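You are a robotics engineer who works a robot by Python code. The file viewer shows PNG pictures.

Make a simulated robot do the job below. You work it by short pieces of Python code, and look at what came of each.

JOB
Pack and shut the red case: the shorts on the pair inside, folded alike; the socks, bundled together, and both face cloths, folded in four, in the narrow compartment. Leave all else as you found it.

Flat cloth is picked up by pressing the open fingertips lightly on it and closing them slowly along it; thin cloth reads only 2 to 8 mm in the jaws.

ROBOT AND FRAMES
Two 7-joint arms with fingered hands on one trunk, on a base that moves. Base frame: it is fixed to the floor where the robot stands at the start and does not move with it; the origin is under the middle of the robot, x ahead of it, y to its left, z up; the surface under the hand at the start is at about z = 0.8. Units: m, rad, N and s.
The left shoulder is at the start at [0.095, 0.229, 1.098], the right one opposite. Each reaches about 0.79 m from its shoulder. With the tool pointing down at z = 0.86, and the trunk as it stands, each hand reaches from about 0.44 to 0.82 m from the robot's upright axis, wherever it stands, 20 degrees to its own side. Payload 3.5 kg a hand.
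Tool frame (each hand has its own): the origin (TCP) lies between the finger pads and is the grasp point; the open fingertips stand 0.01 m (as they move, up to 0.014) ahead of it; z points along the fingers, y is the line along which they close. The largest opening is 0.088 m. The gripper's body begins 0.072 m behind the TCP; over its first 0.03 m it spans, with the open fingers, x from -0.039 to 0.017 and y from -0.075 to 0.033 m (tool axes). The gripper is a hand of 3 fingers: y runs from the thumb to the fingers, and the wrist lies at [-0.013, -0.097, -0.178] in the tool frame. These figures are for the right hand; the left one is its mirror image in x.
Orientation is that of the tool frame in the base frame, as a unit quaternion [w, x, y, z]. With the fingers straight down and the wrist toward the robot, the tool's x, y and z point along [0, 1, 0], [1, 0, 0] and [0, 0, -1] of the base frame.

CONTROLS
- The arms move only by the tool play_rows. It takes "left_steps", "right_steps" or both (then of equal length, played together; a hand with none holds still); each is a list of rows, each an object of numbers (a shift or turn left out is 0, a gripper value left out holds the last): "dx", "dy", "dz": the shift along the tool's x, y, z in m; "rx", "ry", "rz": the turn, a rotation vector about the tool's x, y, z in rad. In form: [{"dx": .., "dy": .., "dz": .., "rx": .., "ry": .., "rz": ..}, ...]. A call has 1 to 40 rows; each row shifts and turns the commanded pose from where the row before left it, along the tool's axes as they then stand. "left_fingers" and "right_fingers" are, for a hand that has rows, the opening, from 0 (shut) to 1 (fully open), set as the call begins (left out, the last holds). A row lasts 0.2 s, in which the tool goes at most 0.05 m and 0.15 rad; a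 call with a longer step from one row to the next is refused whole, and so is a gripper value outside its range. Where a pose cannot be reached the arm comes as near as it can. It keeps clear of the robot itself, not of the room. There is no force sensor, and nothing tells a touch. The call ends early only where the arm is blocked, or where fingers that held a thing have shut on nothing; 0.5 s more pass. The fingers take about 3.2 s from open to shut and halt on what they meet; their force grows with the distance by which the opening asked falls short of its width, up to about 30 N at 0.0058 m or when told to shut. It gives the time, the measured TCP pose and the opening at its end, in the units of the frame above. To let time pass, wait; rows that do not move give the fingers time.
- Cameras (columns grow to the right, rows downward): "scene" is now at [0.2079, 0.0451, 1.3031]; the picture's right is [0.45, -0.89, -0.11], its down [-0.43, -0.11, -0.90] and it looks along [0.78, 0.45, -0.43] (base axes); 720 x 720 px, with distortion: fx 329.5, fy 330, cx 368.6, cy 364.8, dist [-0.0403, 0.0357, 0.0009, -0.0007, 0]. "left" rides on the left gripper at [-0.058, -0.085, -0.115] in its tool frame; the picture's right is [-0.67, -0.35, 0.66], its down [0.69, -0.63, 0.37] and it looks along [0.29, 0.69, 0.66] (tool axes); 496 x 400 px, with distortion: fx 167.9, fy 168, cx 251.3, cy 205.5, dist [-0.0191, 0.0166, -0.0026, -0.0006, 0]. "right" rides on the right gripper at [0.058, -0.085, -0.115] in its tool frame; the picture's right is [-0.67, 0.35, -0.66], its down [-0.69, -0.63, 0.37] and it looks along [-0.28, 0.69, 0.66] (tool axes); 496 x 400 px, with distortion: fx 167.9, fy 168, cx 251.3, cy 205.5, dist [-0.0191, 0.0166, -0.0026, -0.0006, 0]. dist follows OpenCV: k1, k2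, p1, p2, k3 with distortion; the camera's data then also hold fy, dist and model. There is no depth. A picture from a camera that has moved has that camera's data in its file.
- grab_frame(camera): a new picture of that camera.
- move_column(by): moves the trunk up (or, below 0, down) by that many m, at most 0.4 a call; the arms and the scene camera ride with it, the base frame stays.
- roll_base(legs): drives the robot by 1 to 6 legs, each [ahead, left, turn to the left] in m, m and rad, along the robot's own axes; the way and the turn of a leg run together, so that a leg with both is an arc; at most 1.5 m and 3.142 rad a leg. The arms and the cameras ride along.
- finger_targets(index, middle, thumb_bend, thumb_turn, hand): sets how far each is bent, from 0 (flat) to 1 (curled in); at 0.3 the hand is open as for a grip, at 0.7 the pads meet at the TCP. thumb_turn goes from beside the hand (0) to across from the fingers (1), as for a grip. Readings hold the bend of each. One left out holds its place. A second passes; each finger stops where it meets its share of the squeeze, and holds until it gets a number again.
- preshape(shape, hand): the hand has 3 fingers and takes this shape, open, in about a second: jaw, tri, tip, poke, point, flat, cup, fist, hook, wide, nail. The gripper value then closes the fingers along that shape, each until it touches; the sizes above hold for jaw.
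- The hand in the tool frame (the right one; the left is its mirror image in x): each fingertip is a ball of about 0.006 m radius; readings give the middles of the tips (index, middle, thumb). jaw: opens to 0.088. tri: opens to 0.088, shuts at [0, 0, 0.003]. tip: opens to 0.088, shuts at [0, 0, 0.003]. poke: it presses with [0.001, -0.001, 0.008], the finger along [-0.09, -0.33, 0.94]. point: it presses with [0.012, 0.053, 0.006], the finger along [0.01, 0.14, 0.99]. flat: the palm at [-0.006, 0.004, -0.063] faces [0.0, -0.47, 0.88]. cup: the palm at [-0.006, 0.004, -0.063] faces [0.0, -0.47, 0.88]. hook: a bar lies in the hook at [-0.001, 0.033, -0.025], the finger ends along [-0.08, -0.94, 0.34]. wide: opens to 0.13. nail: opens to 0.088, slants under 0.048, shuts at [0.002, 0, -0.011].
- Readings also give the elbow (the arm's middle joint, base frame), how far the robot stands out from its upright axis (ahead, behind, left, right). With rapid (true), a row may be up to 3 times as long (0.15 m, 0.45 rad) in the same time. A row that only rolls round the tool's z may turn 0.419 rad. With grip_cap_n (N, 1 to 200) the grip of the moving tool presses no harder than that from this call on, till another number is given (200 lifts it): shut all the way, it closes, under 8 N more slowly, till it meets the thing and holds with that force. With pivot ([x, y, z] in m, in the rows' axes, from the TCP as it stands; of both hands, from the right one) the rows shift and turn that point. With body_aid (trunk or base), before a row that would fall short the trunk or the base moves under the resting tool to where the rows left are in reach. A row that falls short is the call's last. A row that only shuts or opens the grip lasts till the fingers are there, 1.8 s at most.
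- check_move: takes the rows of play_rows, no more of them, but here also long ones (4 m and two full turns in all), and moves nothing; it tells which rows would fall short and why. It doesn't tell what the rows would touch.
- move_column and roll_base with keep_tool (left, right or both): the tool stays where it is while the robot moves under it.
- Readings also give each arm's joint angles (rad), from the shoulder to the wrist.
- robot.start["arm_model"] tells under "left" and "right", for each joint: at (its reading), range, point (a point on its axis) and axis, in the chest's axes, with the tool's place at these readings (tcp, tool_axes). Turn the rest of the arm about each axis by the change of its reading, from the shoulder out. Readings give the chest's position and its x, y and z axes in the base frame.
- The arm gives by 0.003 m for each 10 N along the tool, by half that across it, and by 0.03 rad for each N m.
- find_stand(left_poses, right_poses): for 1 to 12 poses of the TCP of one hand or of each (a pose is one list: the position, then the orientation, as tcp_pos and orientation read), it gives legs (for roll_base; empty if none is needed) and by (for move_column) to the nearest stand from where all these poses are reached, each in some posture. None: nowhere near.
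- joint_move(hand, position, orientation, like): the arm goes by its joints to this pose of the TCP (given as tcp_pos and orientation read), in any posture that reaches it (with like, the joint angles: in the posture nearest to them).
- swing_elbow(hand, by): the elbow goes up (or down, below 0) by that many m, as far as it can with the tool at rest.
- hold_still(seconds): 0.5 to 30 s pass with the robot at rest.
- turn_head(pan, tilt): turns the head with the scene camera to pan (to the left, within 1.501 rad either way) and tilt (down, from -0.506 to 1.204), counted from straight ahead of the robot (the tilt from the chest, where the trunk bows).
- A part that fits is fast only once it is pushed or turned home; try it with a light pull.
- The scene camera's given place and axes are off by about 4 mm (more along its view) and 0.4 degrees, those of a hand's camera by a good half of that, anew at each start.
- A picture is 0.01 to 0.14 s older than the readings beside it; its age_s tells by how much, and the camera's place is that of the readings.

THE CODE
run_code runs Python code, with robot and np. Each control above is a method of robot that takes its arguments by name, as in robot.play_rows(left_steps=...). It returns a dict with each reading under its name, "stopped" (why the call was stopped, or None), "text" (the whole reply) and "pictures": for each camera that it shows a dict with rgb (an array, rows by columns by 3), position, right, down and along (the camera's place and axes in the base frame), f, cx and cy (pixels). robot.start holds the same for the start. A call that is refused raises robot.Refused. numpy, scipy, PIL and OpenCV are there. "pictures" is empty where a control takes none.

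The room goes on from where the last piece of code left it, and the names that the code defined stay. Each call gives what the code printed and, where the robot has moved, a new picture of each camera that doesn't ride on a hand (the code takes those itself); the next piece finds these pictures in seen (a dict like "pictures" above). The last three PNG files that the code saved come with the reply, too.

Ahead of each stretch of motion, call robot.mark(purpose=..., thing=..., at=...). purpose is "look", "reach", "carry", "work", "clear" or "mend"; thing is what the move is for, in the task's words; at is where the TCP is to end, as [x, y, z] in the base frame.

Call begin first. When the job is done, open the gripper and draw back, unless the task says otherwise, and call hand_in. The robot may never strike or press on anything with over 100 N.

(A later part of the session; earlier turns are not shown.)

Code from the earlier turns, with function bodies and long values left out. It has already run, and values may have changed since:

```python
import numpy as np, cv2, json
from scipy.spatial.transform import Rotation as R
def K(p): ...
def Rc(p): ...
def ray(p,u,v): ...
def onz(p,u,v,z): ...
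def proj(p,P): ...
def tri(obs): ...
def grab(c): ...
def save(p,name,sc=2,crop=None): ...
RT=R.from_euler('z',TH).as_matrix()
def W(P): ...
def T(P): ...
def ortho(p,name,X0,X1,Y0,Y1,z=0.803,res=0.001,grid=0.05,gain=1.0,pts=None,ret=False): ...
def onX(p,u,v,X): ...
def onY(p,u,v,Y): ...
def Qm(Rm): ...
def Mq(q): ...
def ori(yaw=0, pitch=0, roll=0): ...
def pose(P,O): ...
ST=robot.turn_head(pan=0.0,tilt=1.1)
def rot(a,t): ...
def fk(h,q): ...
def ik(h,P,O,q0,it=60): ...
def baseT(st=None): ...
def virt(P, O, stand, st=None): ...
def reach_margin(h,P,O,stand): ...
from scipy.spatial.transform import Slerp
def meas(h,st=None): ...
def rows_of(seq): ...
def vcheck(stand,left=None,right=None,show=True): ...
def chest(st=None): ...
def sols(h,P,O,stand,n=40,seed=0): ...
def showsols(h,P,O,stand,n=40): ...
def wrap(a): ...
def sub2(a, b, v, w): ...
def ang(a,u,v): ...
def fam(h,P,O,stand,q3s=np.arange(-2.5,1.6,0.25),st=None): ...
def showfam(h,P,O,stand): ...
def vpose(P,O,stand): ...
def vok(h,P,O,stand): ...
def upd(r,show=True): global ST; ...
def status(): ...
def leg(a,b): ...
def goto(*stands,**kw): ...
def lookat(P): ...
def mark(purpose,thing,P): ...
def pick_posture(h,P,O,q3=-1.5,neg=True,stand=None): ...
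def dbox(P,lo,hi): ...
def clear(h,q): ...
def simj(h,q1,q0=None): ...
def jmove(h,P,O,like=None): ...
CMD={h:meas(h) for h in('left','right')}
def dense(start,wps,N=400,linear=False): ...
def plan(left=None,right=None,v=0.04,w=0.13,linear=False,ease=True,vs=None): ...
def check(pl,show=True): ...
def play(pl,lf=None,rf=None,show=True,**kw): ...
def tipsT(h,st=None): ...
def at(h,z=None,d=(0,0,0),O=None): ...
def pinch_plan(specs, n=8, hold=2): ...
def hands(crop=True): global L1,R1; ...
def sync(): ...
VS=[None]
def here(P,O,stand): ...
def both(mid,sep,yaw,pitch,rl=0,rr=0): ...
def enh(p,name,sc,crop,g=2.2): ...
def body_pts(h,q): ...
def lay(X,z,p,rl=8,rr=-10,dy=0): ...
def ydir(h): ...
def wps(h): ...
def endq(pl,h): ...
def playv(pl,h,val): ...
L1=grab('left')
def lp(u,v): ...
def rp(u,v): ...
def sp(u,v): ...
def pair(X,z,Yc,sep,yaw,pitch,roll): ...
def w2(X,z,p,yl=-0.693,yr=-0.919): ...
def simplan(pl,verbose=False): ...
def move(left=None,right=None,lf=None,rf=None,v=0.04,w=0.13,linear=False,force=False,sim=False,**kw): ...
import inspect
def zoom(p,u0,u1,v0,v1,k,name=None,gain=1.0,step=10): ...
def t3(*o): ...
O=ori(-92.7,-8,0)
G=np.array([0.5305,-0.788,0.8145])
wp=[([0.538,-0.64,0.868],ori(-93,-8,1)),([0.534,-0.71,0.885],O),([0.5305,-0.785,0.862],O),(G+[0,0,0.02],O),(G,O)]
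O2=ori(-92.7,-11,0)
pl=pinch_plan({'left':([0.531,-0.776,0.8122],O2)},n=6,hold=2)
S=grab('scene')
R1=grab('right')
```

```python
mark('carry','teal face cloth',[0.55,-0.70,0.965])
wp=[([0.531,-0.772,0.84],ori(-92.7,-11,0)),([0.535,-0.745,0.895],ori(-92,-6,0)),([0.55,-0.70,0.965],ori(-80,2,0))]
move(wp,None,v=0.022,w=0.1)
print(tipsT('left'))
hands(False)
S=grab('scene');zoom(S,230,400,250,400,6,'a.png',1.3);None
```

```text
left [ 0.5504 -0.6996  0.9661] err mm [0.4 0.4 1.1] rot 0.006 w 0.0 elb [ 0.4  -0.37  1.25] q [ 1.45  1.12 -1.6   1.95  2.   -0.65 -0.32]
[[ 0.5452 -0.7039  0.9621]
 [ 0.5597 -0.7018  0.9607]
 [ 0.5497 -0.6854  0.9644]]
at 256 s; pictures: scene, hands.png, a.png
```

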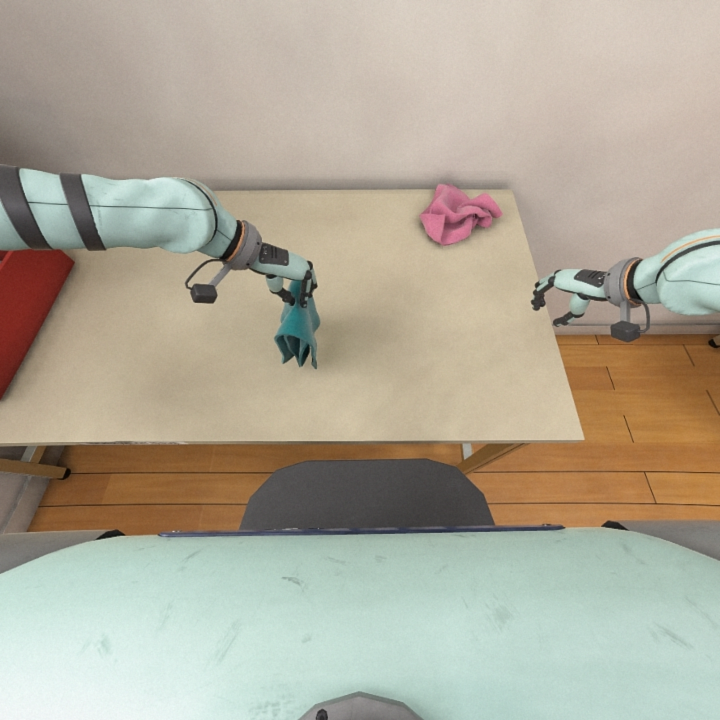

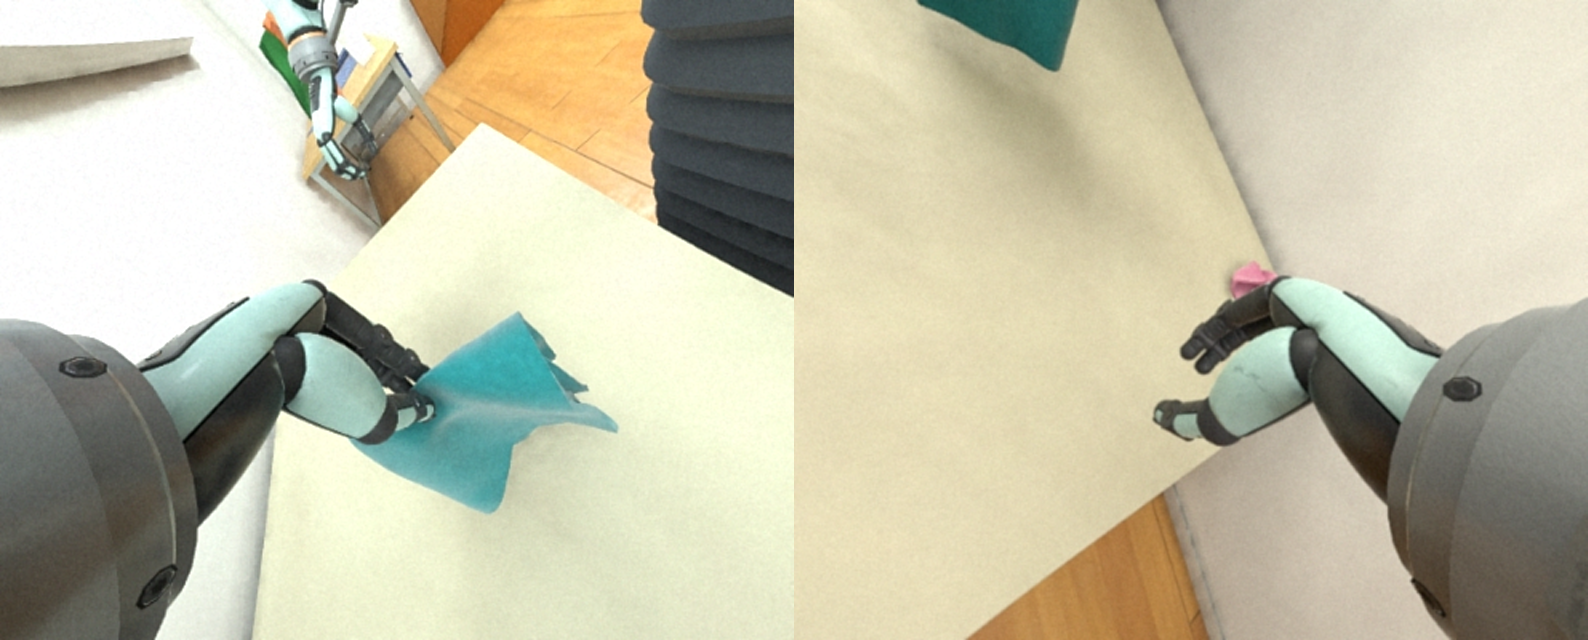

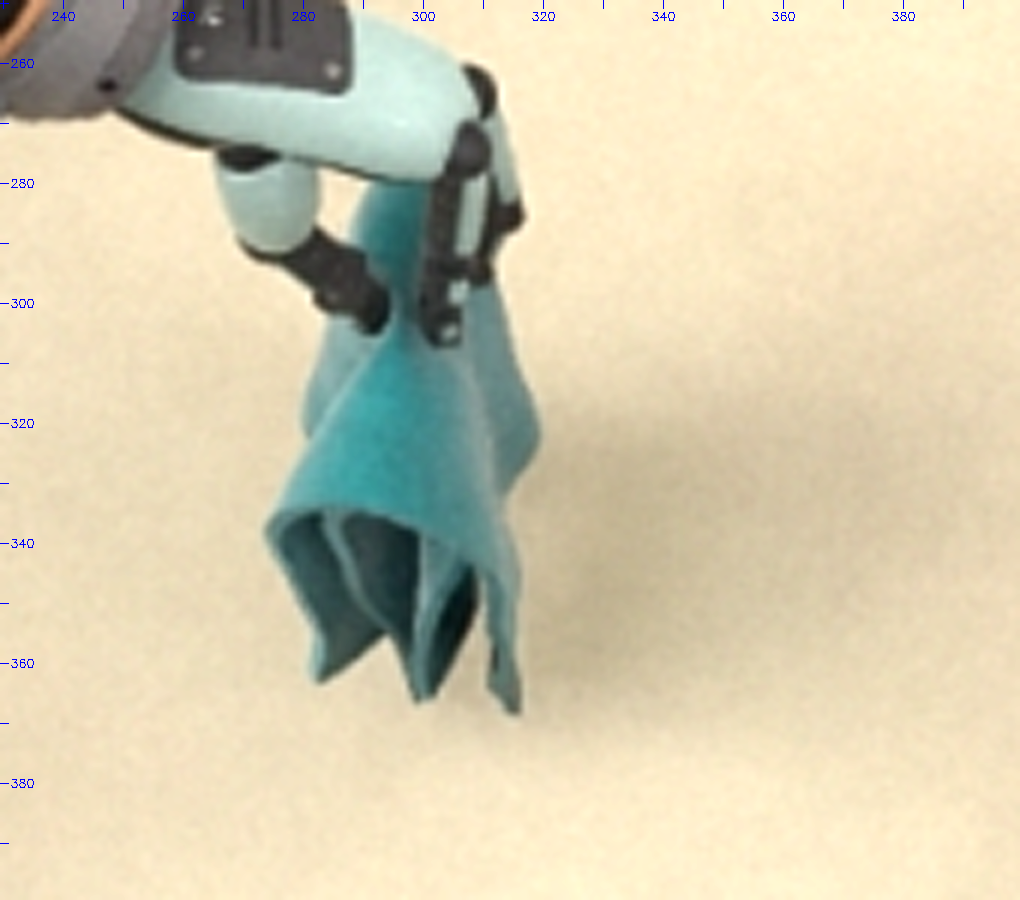

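```python
zoom(L1,210,400,180,335,5,'b.png',1.0)
def loc(h,P):
    p,o=meas(h);y=o[:,1].copy();y[2]=0;y/=np.linalg.norm(y);x=np.cross(y,[0,0,-1]);d=P-p;print('   across',round(d@x,3),'along y',round(d@y,3),'dz',round(d[2],3))
loc('left',t3((S,282.3,363),(L1,385.5,270)))
loc('left',t3((S,300,366.5),(L1,367,244)))
loc('left',t3((S,315.5,368),(L1,347,224)))
loc('left',t3((S,274,338),(L1,350,244)))
loc('left',t3((S,280,320),(L1,310,319)))
```

```text
[ 0.4846 -0.653   0.8743] [0.0004, 0.0004]
   across -0.057 along y -0.057 dz -0.092
[ 0.4839 -0.683   0.8618] [0.0009, 0.0009]
   across -0.063 along y -0.028 dz -0.104
[ 0.4859 -0.7126  0.8578] [0.0043, 0.0043]
   across -0.066 along y 0.002 dz -0.108
[ 0.488  -0.6597  0.9582] [0.0014, 0.0014]
   across -0.054 along y -0.05 dz -0.008
[ 0.575  -0.6376  0.8747] [0.0014, 0.0014]
   across 0.035 along y -0.057 dz -0.091
at 256 s; pictures: b.png
```

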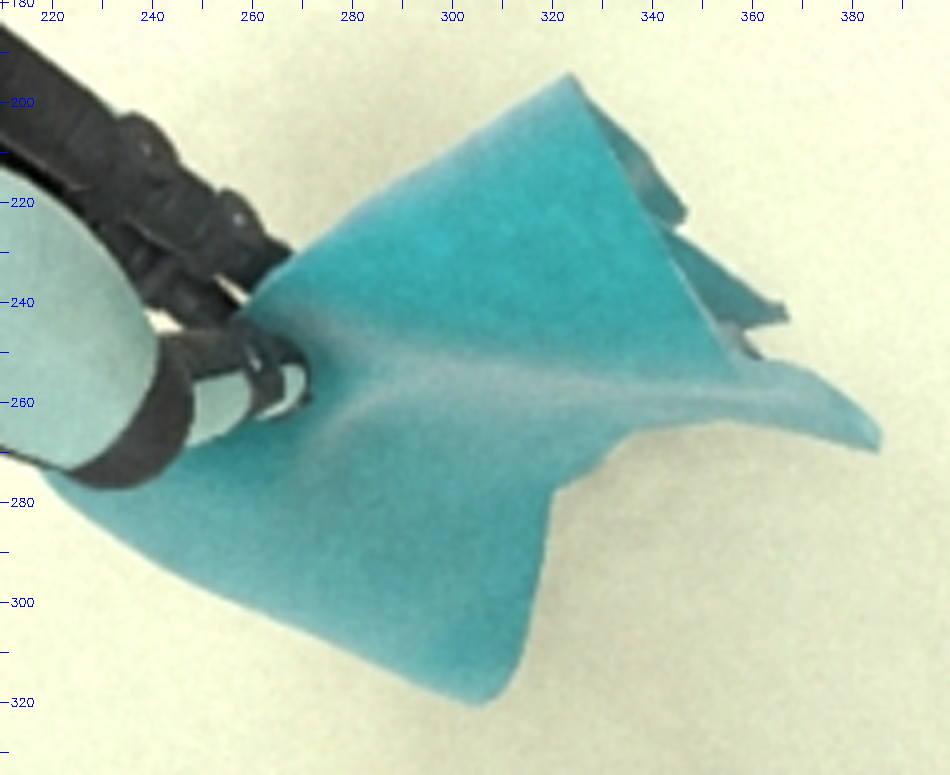

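```python
def vsim(stand,h,wps,q=None,verbose=True):
    st=(stand[0],stand[1],np.radians(stand[2]));VS[0]=st
    c,Rch=chest();q=np.array(ST[h+'_joint angles']) if q is None else q
    try:
        seq=[CMD[h]]+[here(P,O,st) for P,O in wps]
        for (a,oa),(b,ob) in zip(seq[:-1],seq[1:]):
            sl=Slerp([0,1],R.from_matrix([oa,ob]))
            for t in np.linspace(0,1,9)[1:]:
                q,e,_=ik(h,Rch.T@(W(a+(b-a)*t)-c),Rch.T@RT@sl(t).as_matrix(),q)
            if verbose: print(np.round(b,3),'e',round(e,4),q.round(2),clear(h,q))
    finally: VS[0]=None
    return q
lay=[([0.60,0,1.05],ori(0,-5,0)),([0.615,0,0.97],ori(0,-10,0)),([0.665,0,0.92],ori(0,-10,0)),([0.72,0,0.872],ori(0,-4,0)),([0.755,0,0.833],ori(0,6,0))]
for st in [(0.124,-0.30,0),(0.124,-0.36,0),(0.124,-0.24,0)]:
    print(st);vsim(st,'left',lay)
```

```text
(0.124, -0.3, 0)
[ 0.598 -0.505  1.05 ] e 0.0001 [ 1.77  1.52 -1.81  2.06  1.52 -1.03  1.35] {'lid': 0.195, 'case': 0.156, 'wall': 0.252, 'tab': 0.334}
[ 0.613 -0.505  0.97 ] e 0.0 [ 1.62  1.36 -1.86  1.9   1.44 -0.91  1.33] {'lid': 0.16, 'case': 0.097, 'wall': 0.268, 'tab': 0.258}
[ 0.663 -0.505  0.92 ] e 0.0001 [ 1.51  1.17 -1.85  1.62  1.45 -0.79  1.21] {'lid': 0.102, 'case': 0.079, 'wall': 0.297, 'tab': 0.208}
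[ 0.718 -0.505  0.872] e 0.0001 [ 1.39  0.99 -1.82  1.33  1.31 -0.62  1.18] {'lid': 0.048, 'case': 0.038, 'wall': 0.312, 'tab': 0.155}
[ 0.753 -0.505  0.833] e 0.0001 [ 1.23  0.89 -1.7   1.15  0.87 -0.49  1.39] {'lid': 0.022, 'case': 0.009, 'wall': 0.289, 'tab': 0.103}
(0.124, -0.36, 0)
[ 0.598 -0.445  1.05 ] e 0.0001 [ 1.72  1.64 -1.81  1.99  1.6  -0.95  1.09] {'lid': 0.195, 'case': 0.156, 'wall': 0.296, 'tab': 0.334}
[ 0.613 -0.445  0.97 ] e 0.0 [ 1.58  1.47 -1.86  1.83  1.53 -0.82  1.07] {'lid': 0.16, 'case': 0.097, 'wall': 0.31, 'tab': 0.258}
[ 0.663 -0.445  0.92 ] e 0.0001 [ 1.48  1.26 -1.85  1.54  1.57 -0.71  0.95] {'lid': 0.102, 'case': 0.079, 'wall': 0.337, 'tab': 0.208}
[ 0.718 -0.445  0.872] e 0.0002 [ 1.36  1.07 -1.82  1.25  1.49 -0.52  0.88] {'lid': 0.048, 'case': 0.038, 'wall': 0.312, 'tab': 0.155}
[ 0.753 -0.445  0.833] e 0.0001 [ 1.2   0.95 -1.72  1.06  1.05 -0.33  1.1 ] {'lid': 0.022, 'case': 0.009, 'wall': 0.289, 'tab': 0.103}
(0.124, -0.24, 0)
[ 0.599 -0.565  1.05 ] e 0.0001 [ 1.81  1.37 -1.81  2.1   1.49 -1.12  1.58] {'lid': 0.195, 'case': 0.156, 'wall': 0.218, 'tab': 0.334}
[ 0.614 -0.565  0.97 ] e 0.0 [ 1.65  1.23 -1.84  1.93  1.41 -1.01  1.54] {'lid': 0.16, 'case': 0.097, 'wall': 0.235, 'tab': 0.258}
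[ 0.664 -0.565  0.92 ] e 0.0001 [ 1.54  1.06 -1.83  1.65  1.4  -0.88  1.41] {'lid': 0.102, 'case': 0.079, 'wall': 0.263, 'tab': 0.208}
[ 0.719 -0.565  0.872] e 0.0 [ 1.42  0.9  -1.81  1.37  1.23 -0.73  1.38] {'lid': 0.048, 'case': 0.038, 'wall': 0.292, 'tab': 0.155}
[ 0.754 -0.565  0.833] e 0.0001 [ 1.27  0.79 -1.72  1.19  0.82 -0.61  1.57] {'lid': 0.022, 'case': 0.009, 'wall': 0.289, 'tab': 0.103}
at 256 s; pictures: none, as the robot has not moved
```

```python
st=(0.118,-0.32,0.0)
P,O=here([0.60,0,1.05],ori(0,-5,0),st)
mark('carry','teal face cloth',[0.755,0,0.833])
move([([0.575,-0.61,1.025],ori(-45,0,0)),(P,O)],None,v=0.035,w=0.12)
goto(st);sync();lookat([0.66,0.0,0.85]);status()
S=grab('scene');hands(False)
ortho(S,'o1.png',0.40,0.90,-0.2,0.3,z=0.909,res=0.0006)
```

```text
left [ 0.6045 -0.4846  1.0521] err mm [0.3 0.6 2.1] rot 0.003 w 0.0 elb [ 0.3  -0.31  1.33] q [ 1.78  1.56 -1.83  2.03  1.55 -1.    1.26]
t 261.8 base [ 0.118 -0.327  0.539] trunk [-0.295, 0.159]
left [ 0.5935 -0.0074  1.0522] w 0.0 elbow [0.29 0.17 1.33] q [ 1.78  1.56 -1.83  2.03  1.54 -1.    1.26]
right [ 0.5337 -0.6414  0.9408] w 0.0299 elbow [ 0.25 -0.86  1.24] q [ 0.73  1.61 -1.04  2.1   1.45 -0.61  0.37]
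t 263.1 base [ 0.118 -0.327  0.539] trunk [-0.295, 0.159]
left [ 0.5934 -0.0054  1.0515] w 0.0 elbow [0.29 0.17 1.33] q [ 1.78  1.56 -1.83  2.03  1.54 -1.    1.26]
right [ 0.5335 -0.6397  0.9415] w 0.0299 elbow [ 0.25 -0.86  1.24] q [ 0.73  1.61 -1.04  2.1   1.45 -0.61  0.37]
at 263 s; pictures: scene, hands.png, o1.png
```

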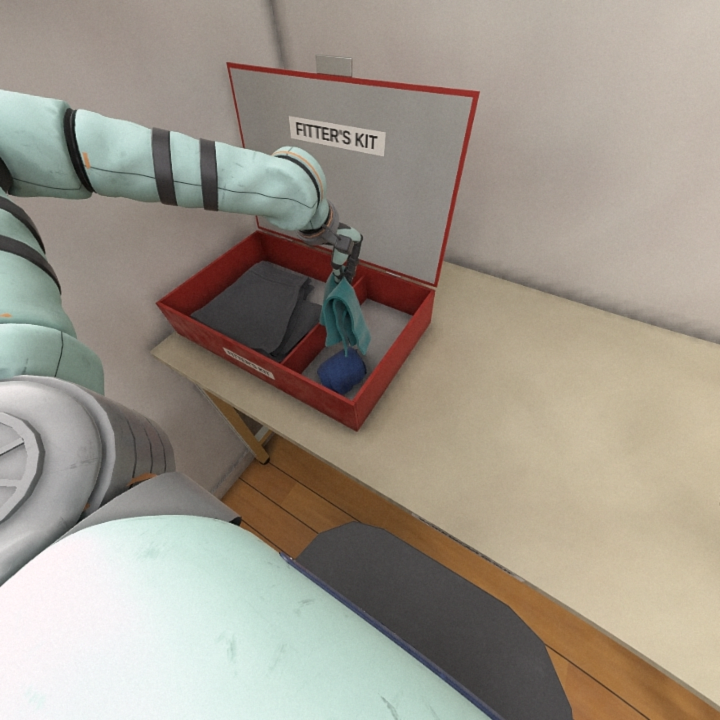

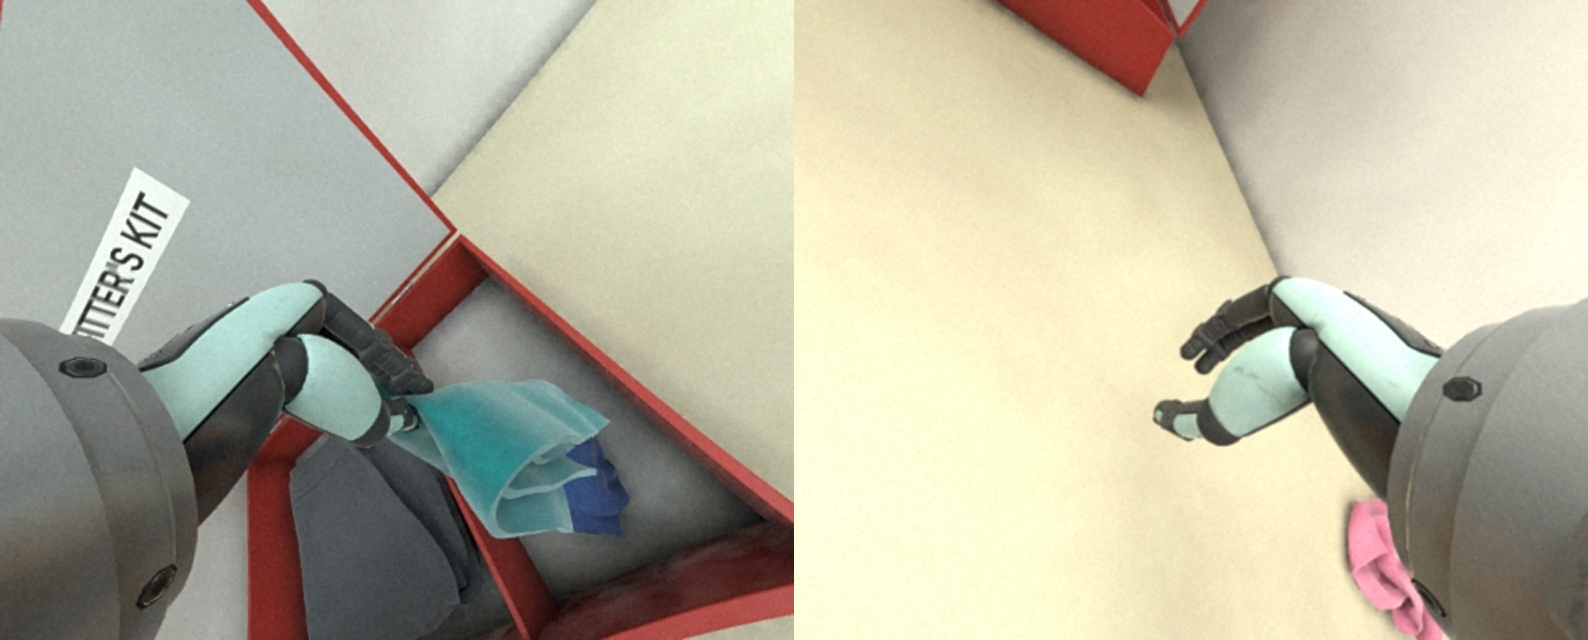

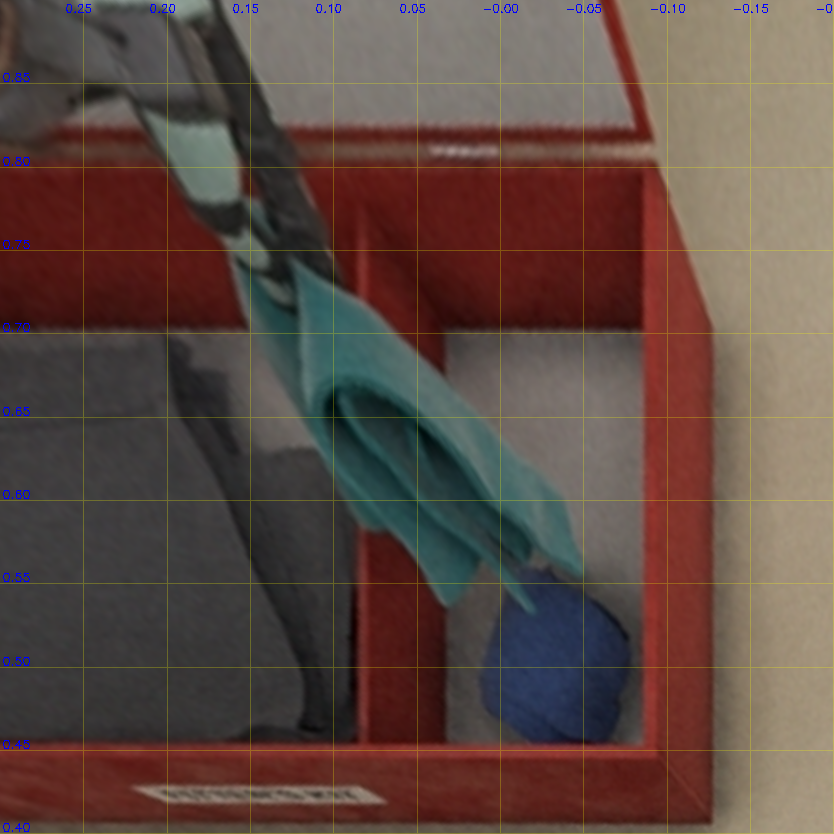

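```python
print(tipsT('left'));print(ST.get('left_fingertips'));
zoom(S,300,400,250,400,7,'a.png',1.6);zoom(L1,220,410,205,350,5,'b.png',1.2);None
```

```text
[[ 0.5871 -0.0095  1.0524]
 [ 0.5981  0.0031  1.045 ]
 [ 0.5805  0.0063  1.0518]]
[[-0.004, -0.0064, -0.0004], [0.0085, 0.0053, 0.0061], [0.0118, -0.0128, 0.0008]]
at 263 s; pictures: a.png, b.png
```

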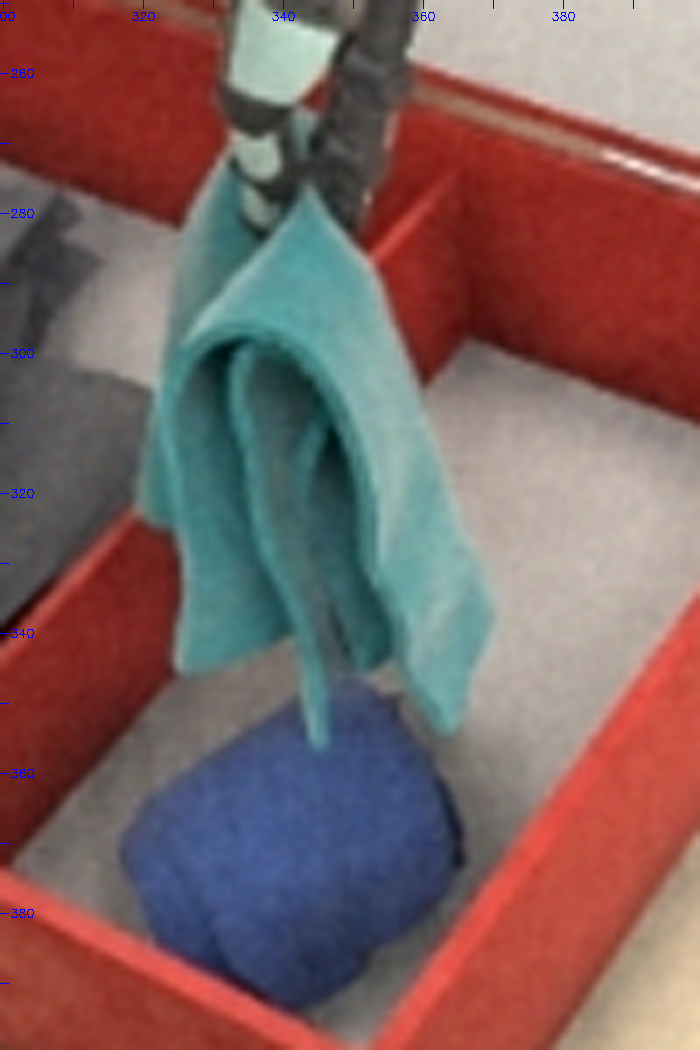

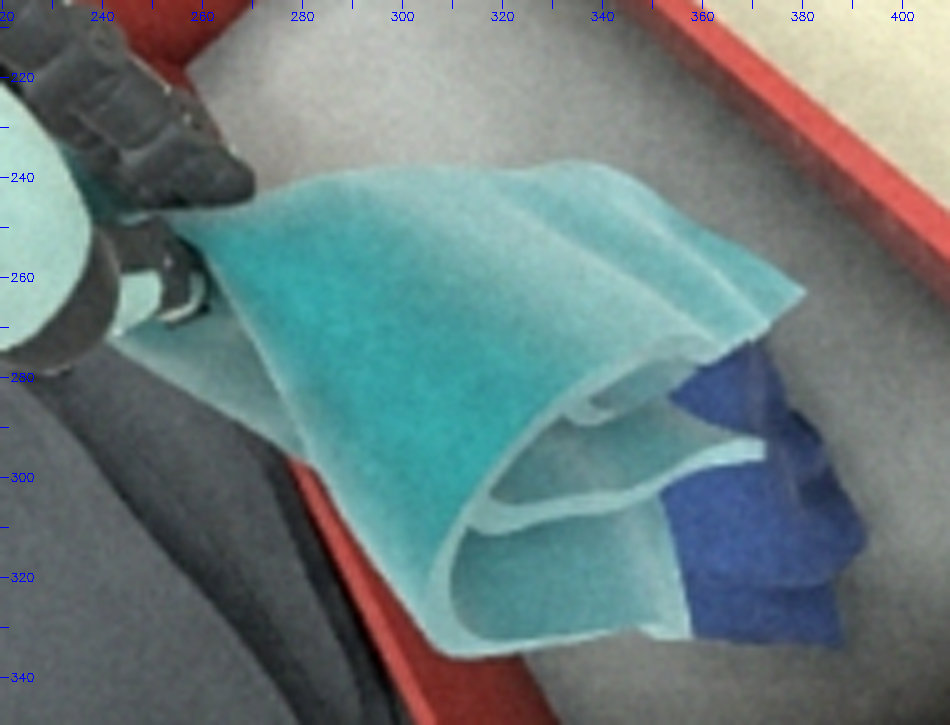

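```python
for nm,a,b in [('finger-side corner',(363,354.3),(380.5,263)),('inner corner',(345,356.3),(372.5,294)),('thumb-side corner',(324.5,345.5),(358,332)),('fold end',(333,296.5),(309,325)),('far thumb side',(319,323),(280,296))]:
    print(nm);loc('left',t3((S,*a),(L1,*b)))
ortho(L1,'o1.png',0.42,0.85,-0.15,0.2,z=0.909,res=0.0005);ortho(L1,'o2.png',0.42,0.85,-0.15,0.2,z=0.81,res=0.0005)
```

```text
finger-side corner
[ 0.5345 -0.0631  0.9397] [0.0006, 0.0006]
   across -0.057 along y -0.059 dz -0.112
inner corner
[ 0.5158 -0.0348  0.9366] [0.0009, 0.0009]
   across -0.029 along y -0.078 dz -0.115
thumb-side corner
[ 0.4983 -0.006   0.9687] [0.0017, 0.0017]
   across 0.0 along y -0.095 dz -0.083
fold end
[ 0.5203 -0.021   1.0755] [0.0021, 0.0021]
   across -0.015 along y -0.073 dz 0.024
far thumb side
[0.568  0.068  0.9292] [0.0006, 0.0006]
   across 0.074 along y -0.025 dz -0.122
at 263 s; pictures: o1.png, o2.png
```

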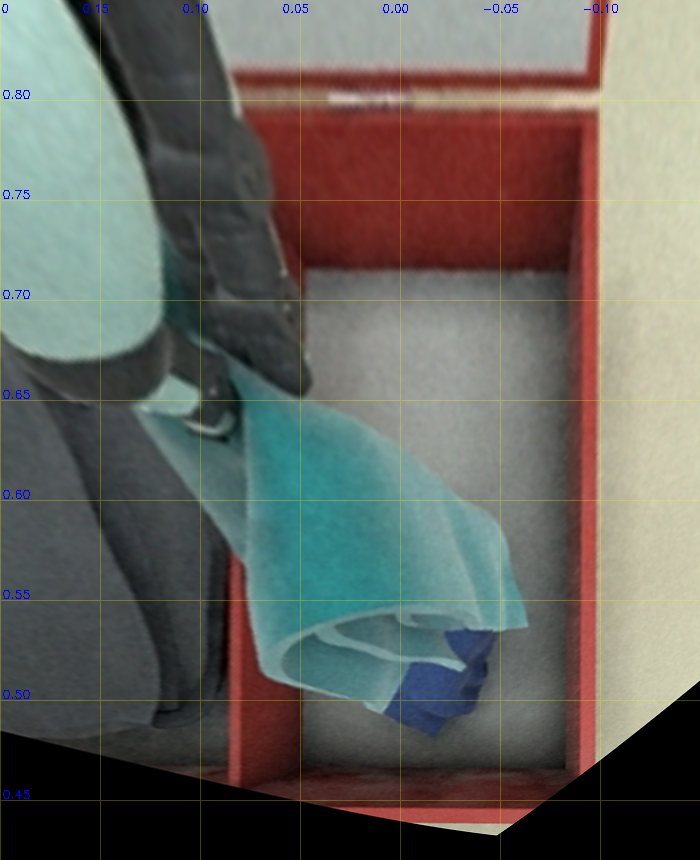

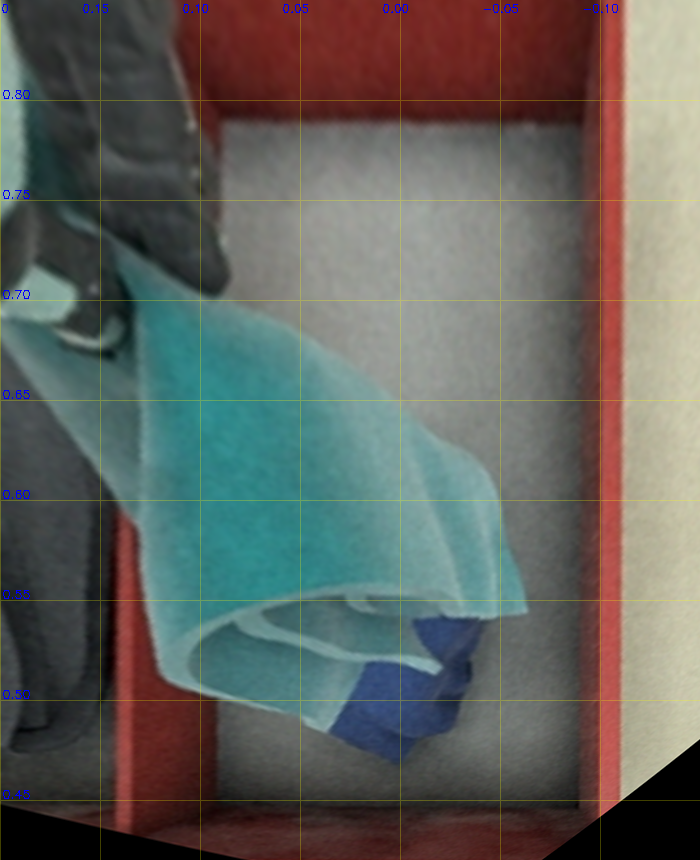

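```python
am=robot.start['arm_model']['left'];print(am if not isinstance(am,dict) else {k:(v if k not in('joints',) else [j['range'] for j in v]) for k,v in am.items()})
for yw in (25,35,45):
    wp=[([0.635,0.0,1.02],ori(yw,-5,0)),([0.66,0,0.96],ori(yw,-5,0)),([0.69,0,0.915],ori(yw,-3,0)),([0.728,0,0.872],ori(yw,0,0)),([0.755,0,0.833],ori(yw,6,0))]
    pl=plan(wp,None,v=0.025);print(yw,simplan(pl,True),check(pl))
```

```text
{'at': [2.83302, 0.48433, 1.31144, 1.43326, 0.13422, 2.61956, 0.58608], 'range': [[-1.15192, 2.96706], [-0.40143, 2.56563], [-2.56563, 2.56563], [0.03491, 2.51327], [-2.86234, 2.86234], [-2.86234, 2.86234], [-3.00197, 3.00197]], 'point': [[0.0364, 0.172, 0.0008], [0.0423, 0.2279, 0.038], [0.069, 0.2186, 0.1238], [0.1226, 0.224, 0.3296], [0.1089, 0.3008, 0.3855], [0.0592, 0.4779, 0.4481], [0.1018, 0.4781, 0.4134]], 'axis': [[0.0011, -0.9551, -0.2964], [-0.9537, -0.0902, 0.287], [-0.2955, 0.1025, -0.9498], [-0.9073, -0.3413, 0.2455], [0.2557, -0.9115, -0.3223], [-0.6894, -0.7222, -0.0565], [-0.7749, -0.0022, 0.632]], 'slides': [False, False, False, False, False, False, False], 'tcp': [0.1957, 0.4657, 0.2985], 'tool_axes': [[-0.0012, 1.0, 0.002], [0.9711, 0.0007, 0.2385], [0.2385, 0.0022, -0.9711]]}
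left rows 14 clear {'lid': 0.035, 'case': 0.01, 'wall': 0.281, 'tab': 0.103} err 0.0002 q4max 1.99 q [ 1.32  0.77 -1.87  1.05  0.99 -0.77  1.89]
['every row is in reach']
25 True True
left rows 15 clear {'lid': 0.041, 'case': 0.012, 'wall': 0.28, 'tab': 0.103} err 0.0002 q4max 2.0 q [ 1.35  0.71 -1.91  1.    1.11 -0.9   2.04]
['every row is in reach']
35 True True
left rows 16 clear {'lid': 0.042, 'case': 0.007, 'wall': 0.28, 'tab': 0.103} err 0.0001 q4max 2.01 q [ 1.37  0.64 -1.94  0.92  1.25 -1.03  2.15]
['every row is in reach']
45 False True
at 264 s; pictures: scene
```

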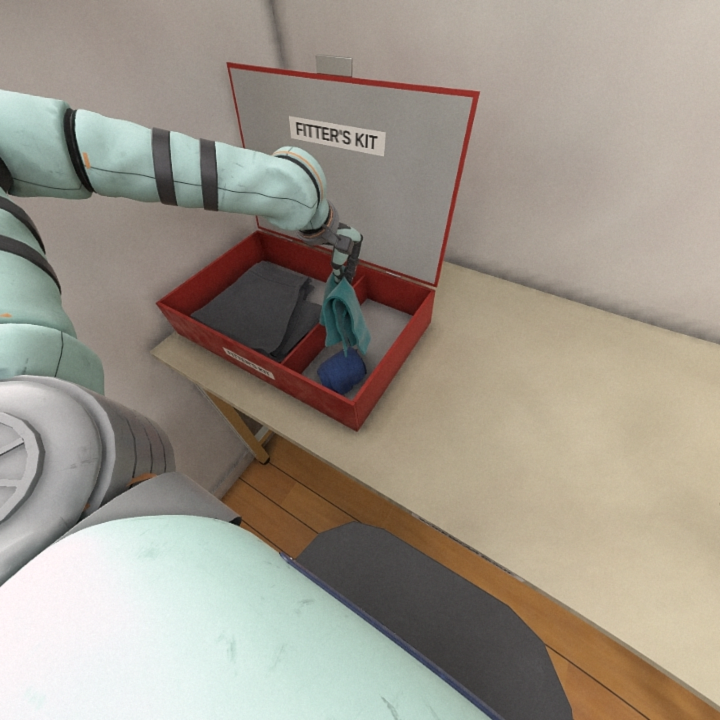

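```python
move([([0.625,0.003,1.03],ori(22,-5,0)),([0.66,0.008,0.96],ori(35,-5,0))],None,v=0.022,w=0.09)
print(ST.get('left_fingertips'))
S=grab('scene');L1=grab('left');zoom(S,300,430,260,410,7,'a.png',1.6);save(L1,'b.png',2)
```

```text
left [0.6593 0.0095 0.9595] err mm [-0.7  1.5 -0.5] rot 0.005 w 0.0 elb [0.38 0.12 1.29] q [ 1.64  1.19 -1.91  1.69  1.42 -1.16  2.  ]
[[-0.0015, -0.0181, -0.0069], [0.0091, 0.0107, 0.0089], [0.0129, 0.0019, -0.003]]
at 266 s; pictures: scene, a.png, b.png
```

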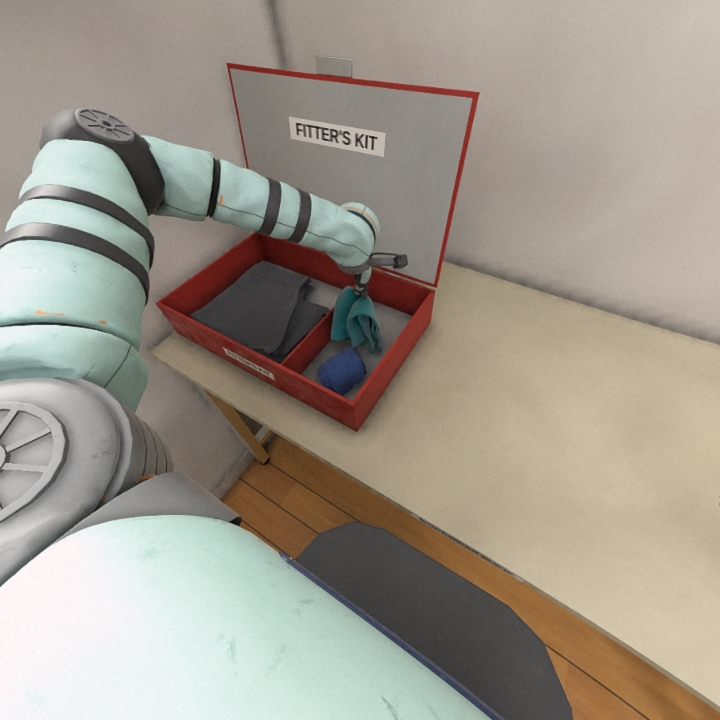

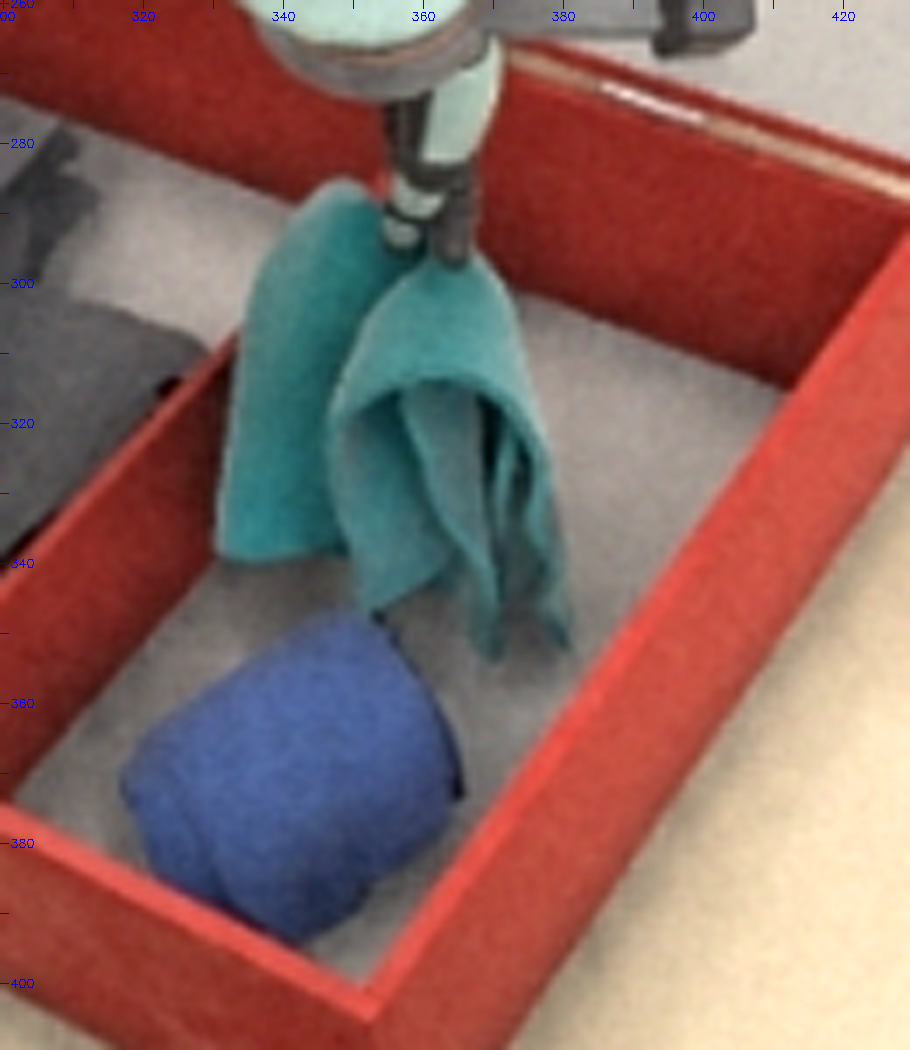

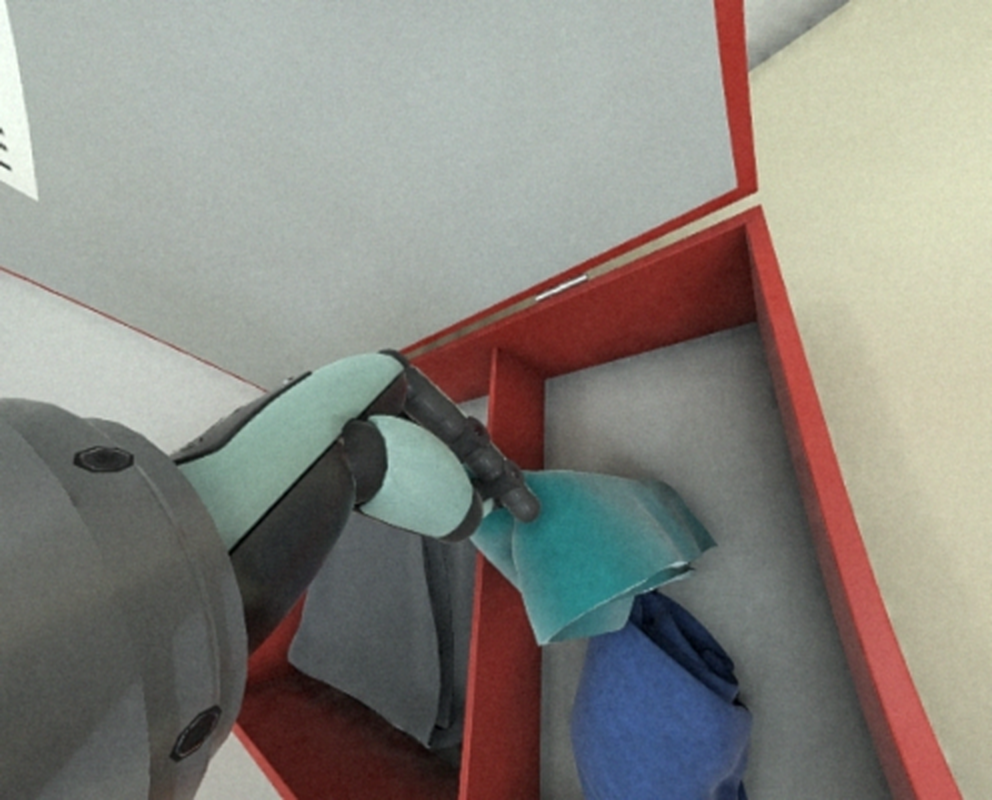

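```python
for nm,a,b in [('finger-side corner',(380.5,352.5),(358.5,272.5)),('inner corner',(370,354),(347,285.5)),('thumb-side corner',(352,347),(313,313)),('fold end',(357,314.5),(272,321))]:
    print(nm);t3((S,*a),(L1,*b))
for z in (0.83,0.84,0.85): print(T(onz(S,331,338.5,z)).round(3))
print(tipsT('left'))
zoom(L1,220,380,205,340,6,'b.png',1.4);None
```

```text
finger-side corner
[ 0.6322 -0.0459  0.8318] [0.0018, 0.0018]
inner corner
[ 0.6161 -0.0296  0.8326] [0.004, 0.004]
thumb-side corner
[0.5878 0.     0.869 ] [0.0027, 0.0027]
fold end
[ 0.5985 -0.0103  0.9654] [0.0005, 0.0005]
[0.612 0.083 0.83 ]
[0.606 0.076 0.84 ]
[0.599 0.07  0.85 ]
[[ 0.6459 -0.0017  0.968 ]
 [ 0.6622  0.0226  0.9497]
 [ 0.6537  0.0213  0.9623]]
at 266 s; pictures: b.png
```

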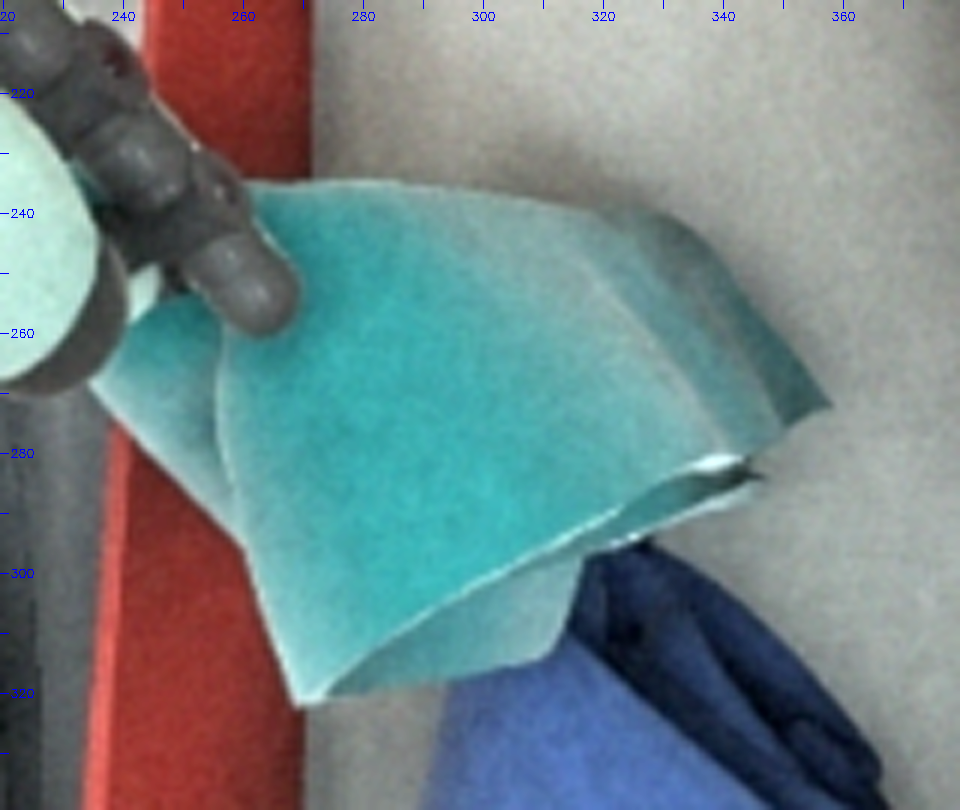

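```python
mark('carry','teal face cloth',[0.758,-0.012,0.835])
wp=[([0.668,-0.016,0.953],ori(40,-5,0)),([0.692,-0.018,0.928],ori(40,-4,0)),([0.727,-0.015,0.89],ori(38,-1,0)),([0.75,-0.012,0.856],ori(33,3,0)),([0.758,-0.012,0.835],ori(28,5,0))]
move(wp,None,v=0.02,w=0.09)
print(ST.get('left_fingertips'))
S=grab('scene');L1=grab('left');zoom(S,300,440,250,410,7,'a.png',1.6);save(L1,'b.png',2)
```

```text
left rows 10 clear {'lid': 0.031, 'case': 0.007, 'wall': 0.287, 'tab': 0.106} err 0.0002 q4max 1.67 q [ 1.36  0.73 -1.91  1.02  1.08 -0.81  1.92]
Traceback (most recent call last):
  File "code99", line 3, in <module>
    move(wp,None,v=0.02,w=0.09)
    ~~~~^^^^^^^^^^^^^^^^^^^^^^^
  File "code77", line 15, in move
    if not simplan(pl,sim) and not force: raise RuntimeError('too little room')
                                          ^^^^^^^^^^^^^^^^^^^^^^^^^^^^^^^^^^^^^
RuntimeError: too little room
at 266 s; pictures: none, as the robot has not moved
```

```python
wp=[([0.668,-0.016,0.953],ori(40,-5,0)),([0.692,-0.018,0.928],ori(40,-4,0)),([0.727,-0.015,0.89],ori(38,-1,0)),([0.749,-0.012,0.858],ori(33,3,-1)),([0.756,-0.012,0.837],ori(28,5,-2))]
move(wp,None,v=0.02,w=0.09,sim=True)
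print(ST.get('left_fingertips'))
S=grab('scene');L1=grab('left');zoom(S,300,440,250,410,7,'a.png',1.6);save(L1,'b.png',2)
```

```text
left rows 10 clear {'lid': 0.032, 'case': 0.01, 'wall': 0.29, 'tab': 0.108} err 0.0001 q4max 1.67 q [ 1.36  0.76 -1.9   1.06  1.04 -0.78  1.95]
left [ 0.7555 -0.0109  0.8369] err mm [-0.5  1.1 -0.1] rot 0.004 w 0.0 elb [0.43 0.04 1.18] q [ 1.36  0.78 -1.91  1.09  1.03 -0.79  1.98]
[[-0.0023, -0.0179, -0.0084], [0.0093, 0.0118, 0.0085], [0.0118, 0.003, -0.0031]]
at 271 s; pictures: scene, a.png, b.png
```

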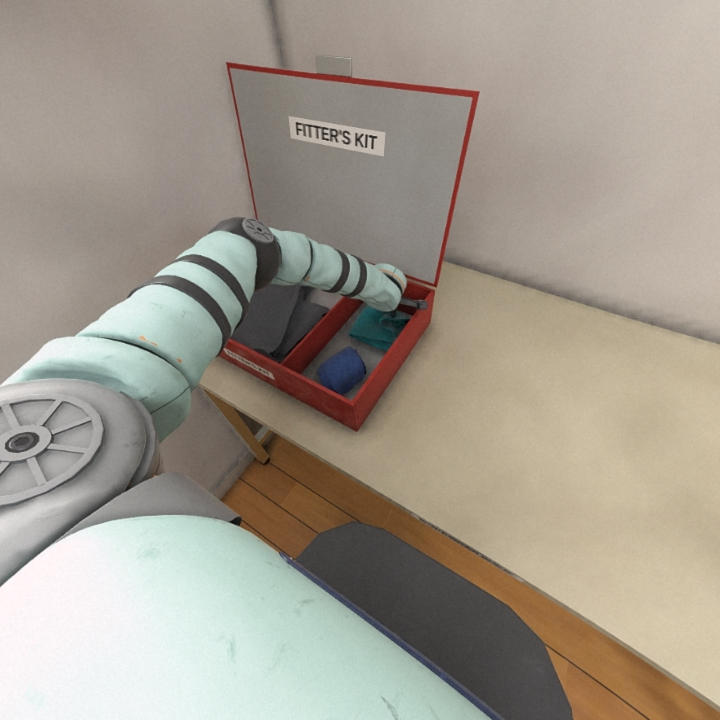

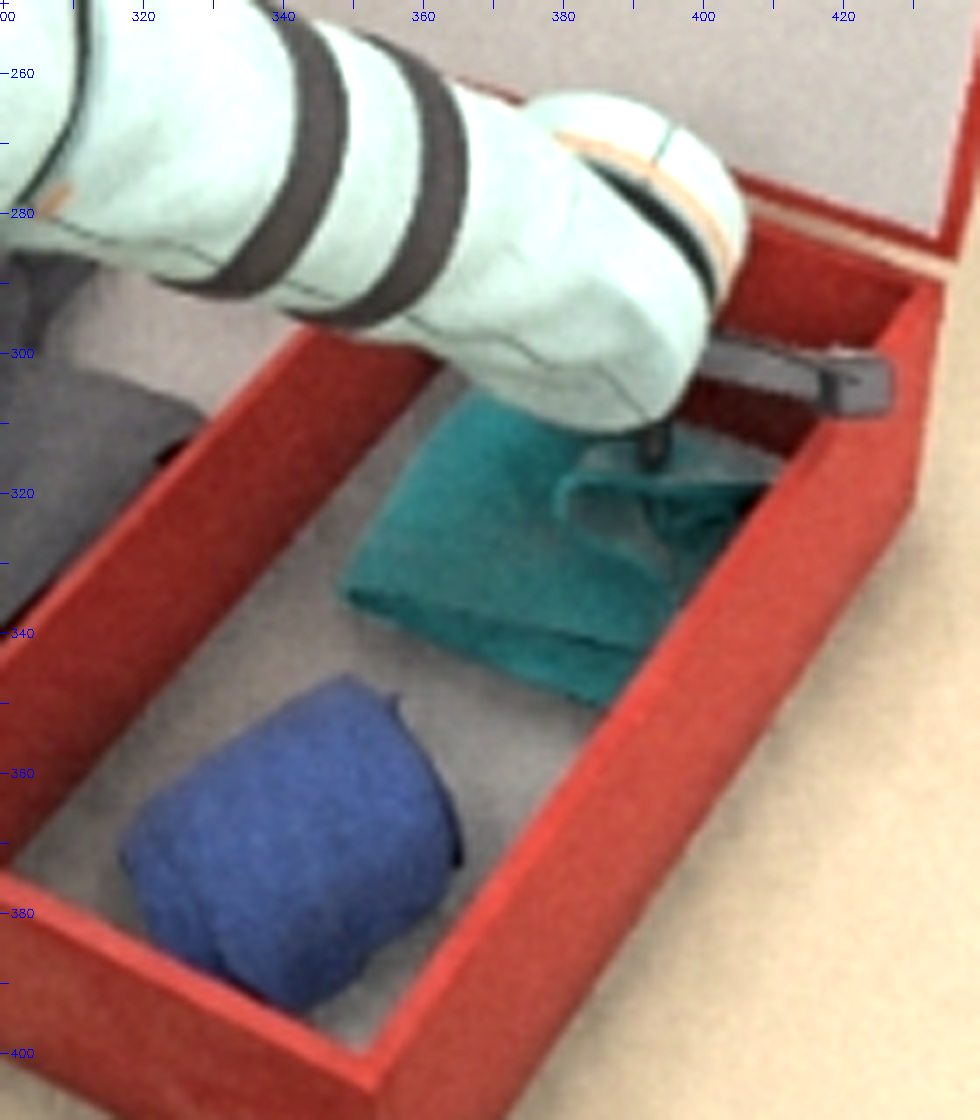

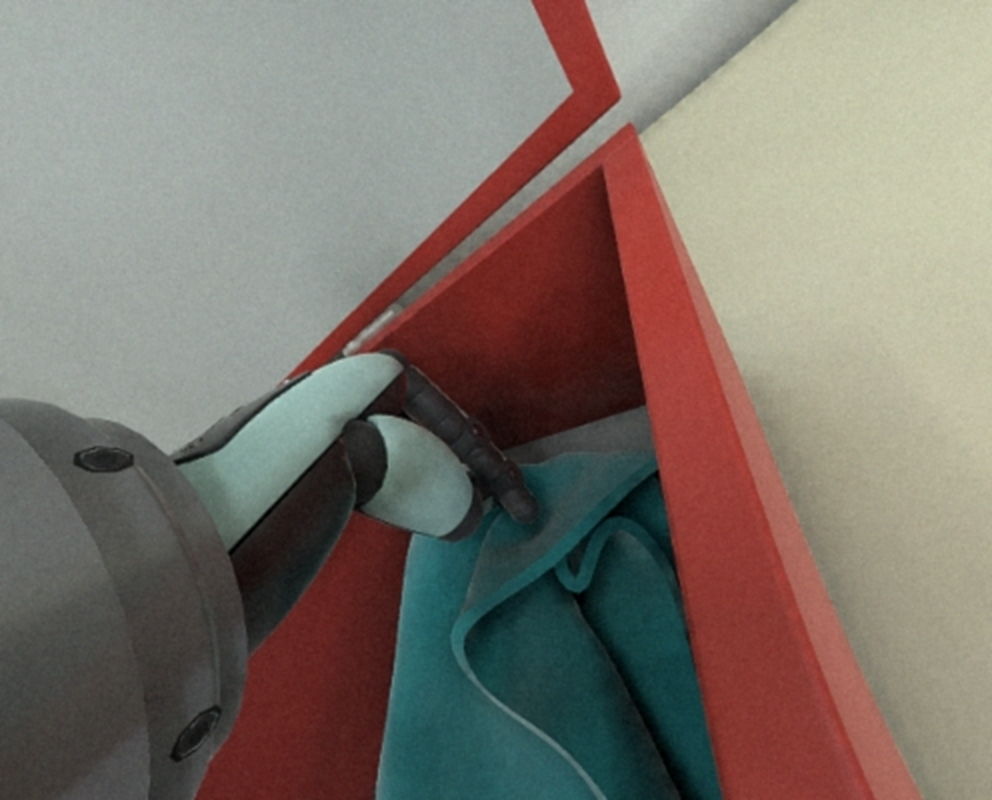

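```python
mark('clear','teal face cloth',[0.75,-0.014,0.84])
pl=pinch_plan({'left':([0.751,-0.014,0.838],CMD['left'][1])},n=4,hold=1)
play(pl,lf=0.026)
print(ST.get('left_fingertips'));print(tipsT('left'))
S=grab('scene');L1=grab('left');zoom(S,320,440,280,380,8,'a.png',1.8);enh(L1,'b.png',4,(150,180,400,400),1.8)
```

```text
left [ 0.7509 -0.0129  0.837 ] err mm [-0.1  1.1 -1. ] rot 0.003 w 0.0232 elb [0.43 0.04 1.19] q [ 1.36  0.79 -1.91  1.13  1.01 -0.82  2.01]
[[-0.005, 0.0166, 0.0019], [0.0088, 0.0164, 0.0018], [-0.0027, -0.0038, -0.0015]]
[[ 0.768  -0.0095  0.8367]
 [ 0.7614  0.0026  0.8363]
 [ 0.7487 -0.0171  0.8383]]
at 273 s; pictures: scene, a.png, b.png
```

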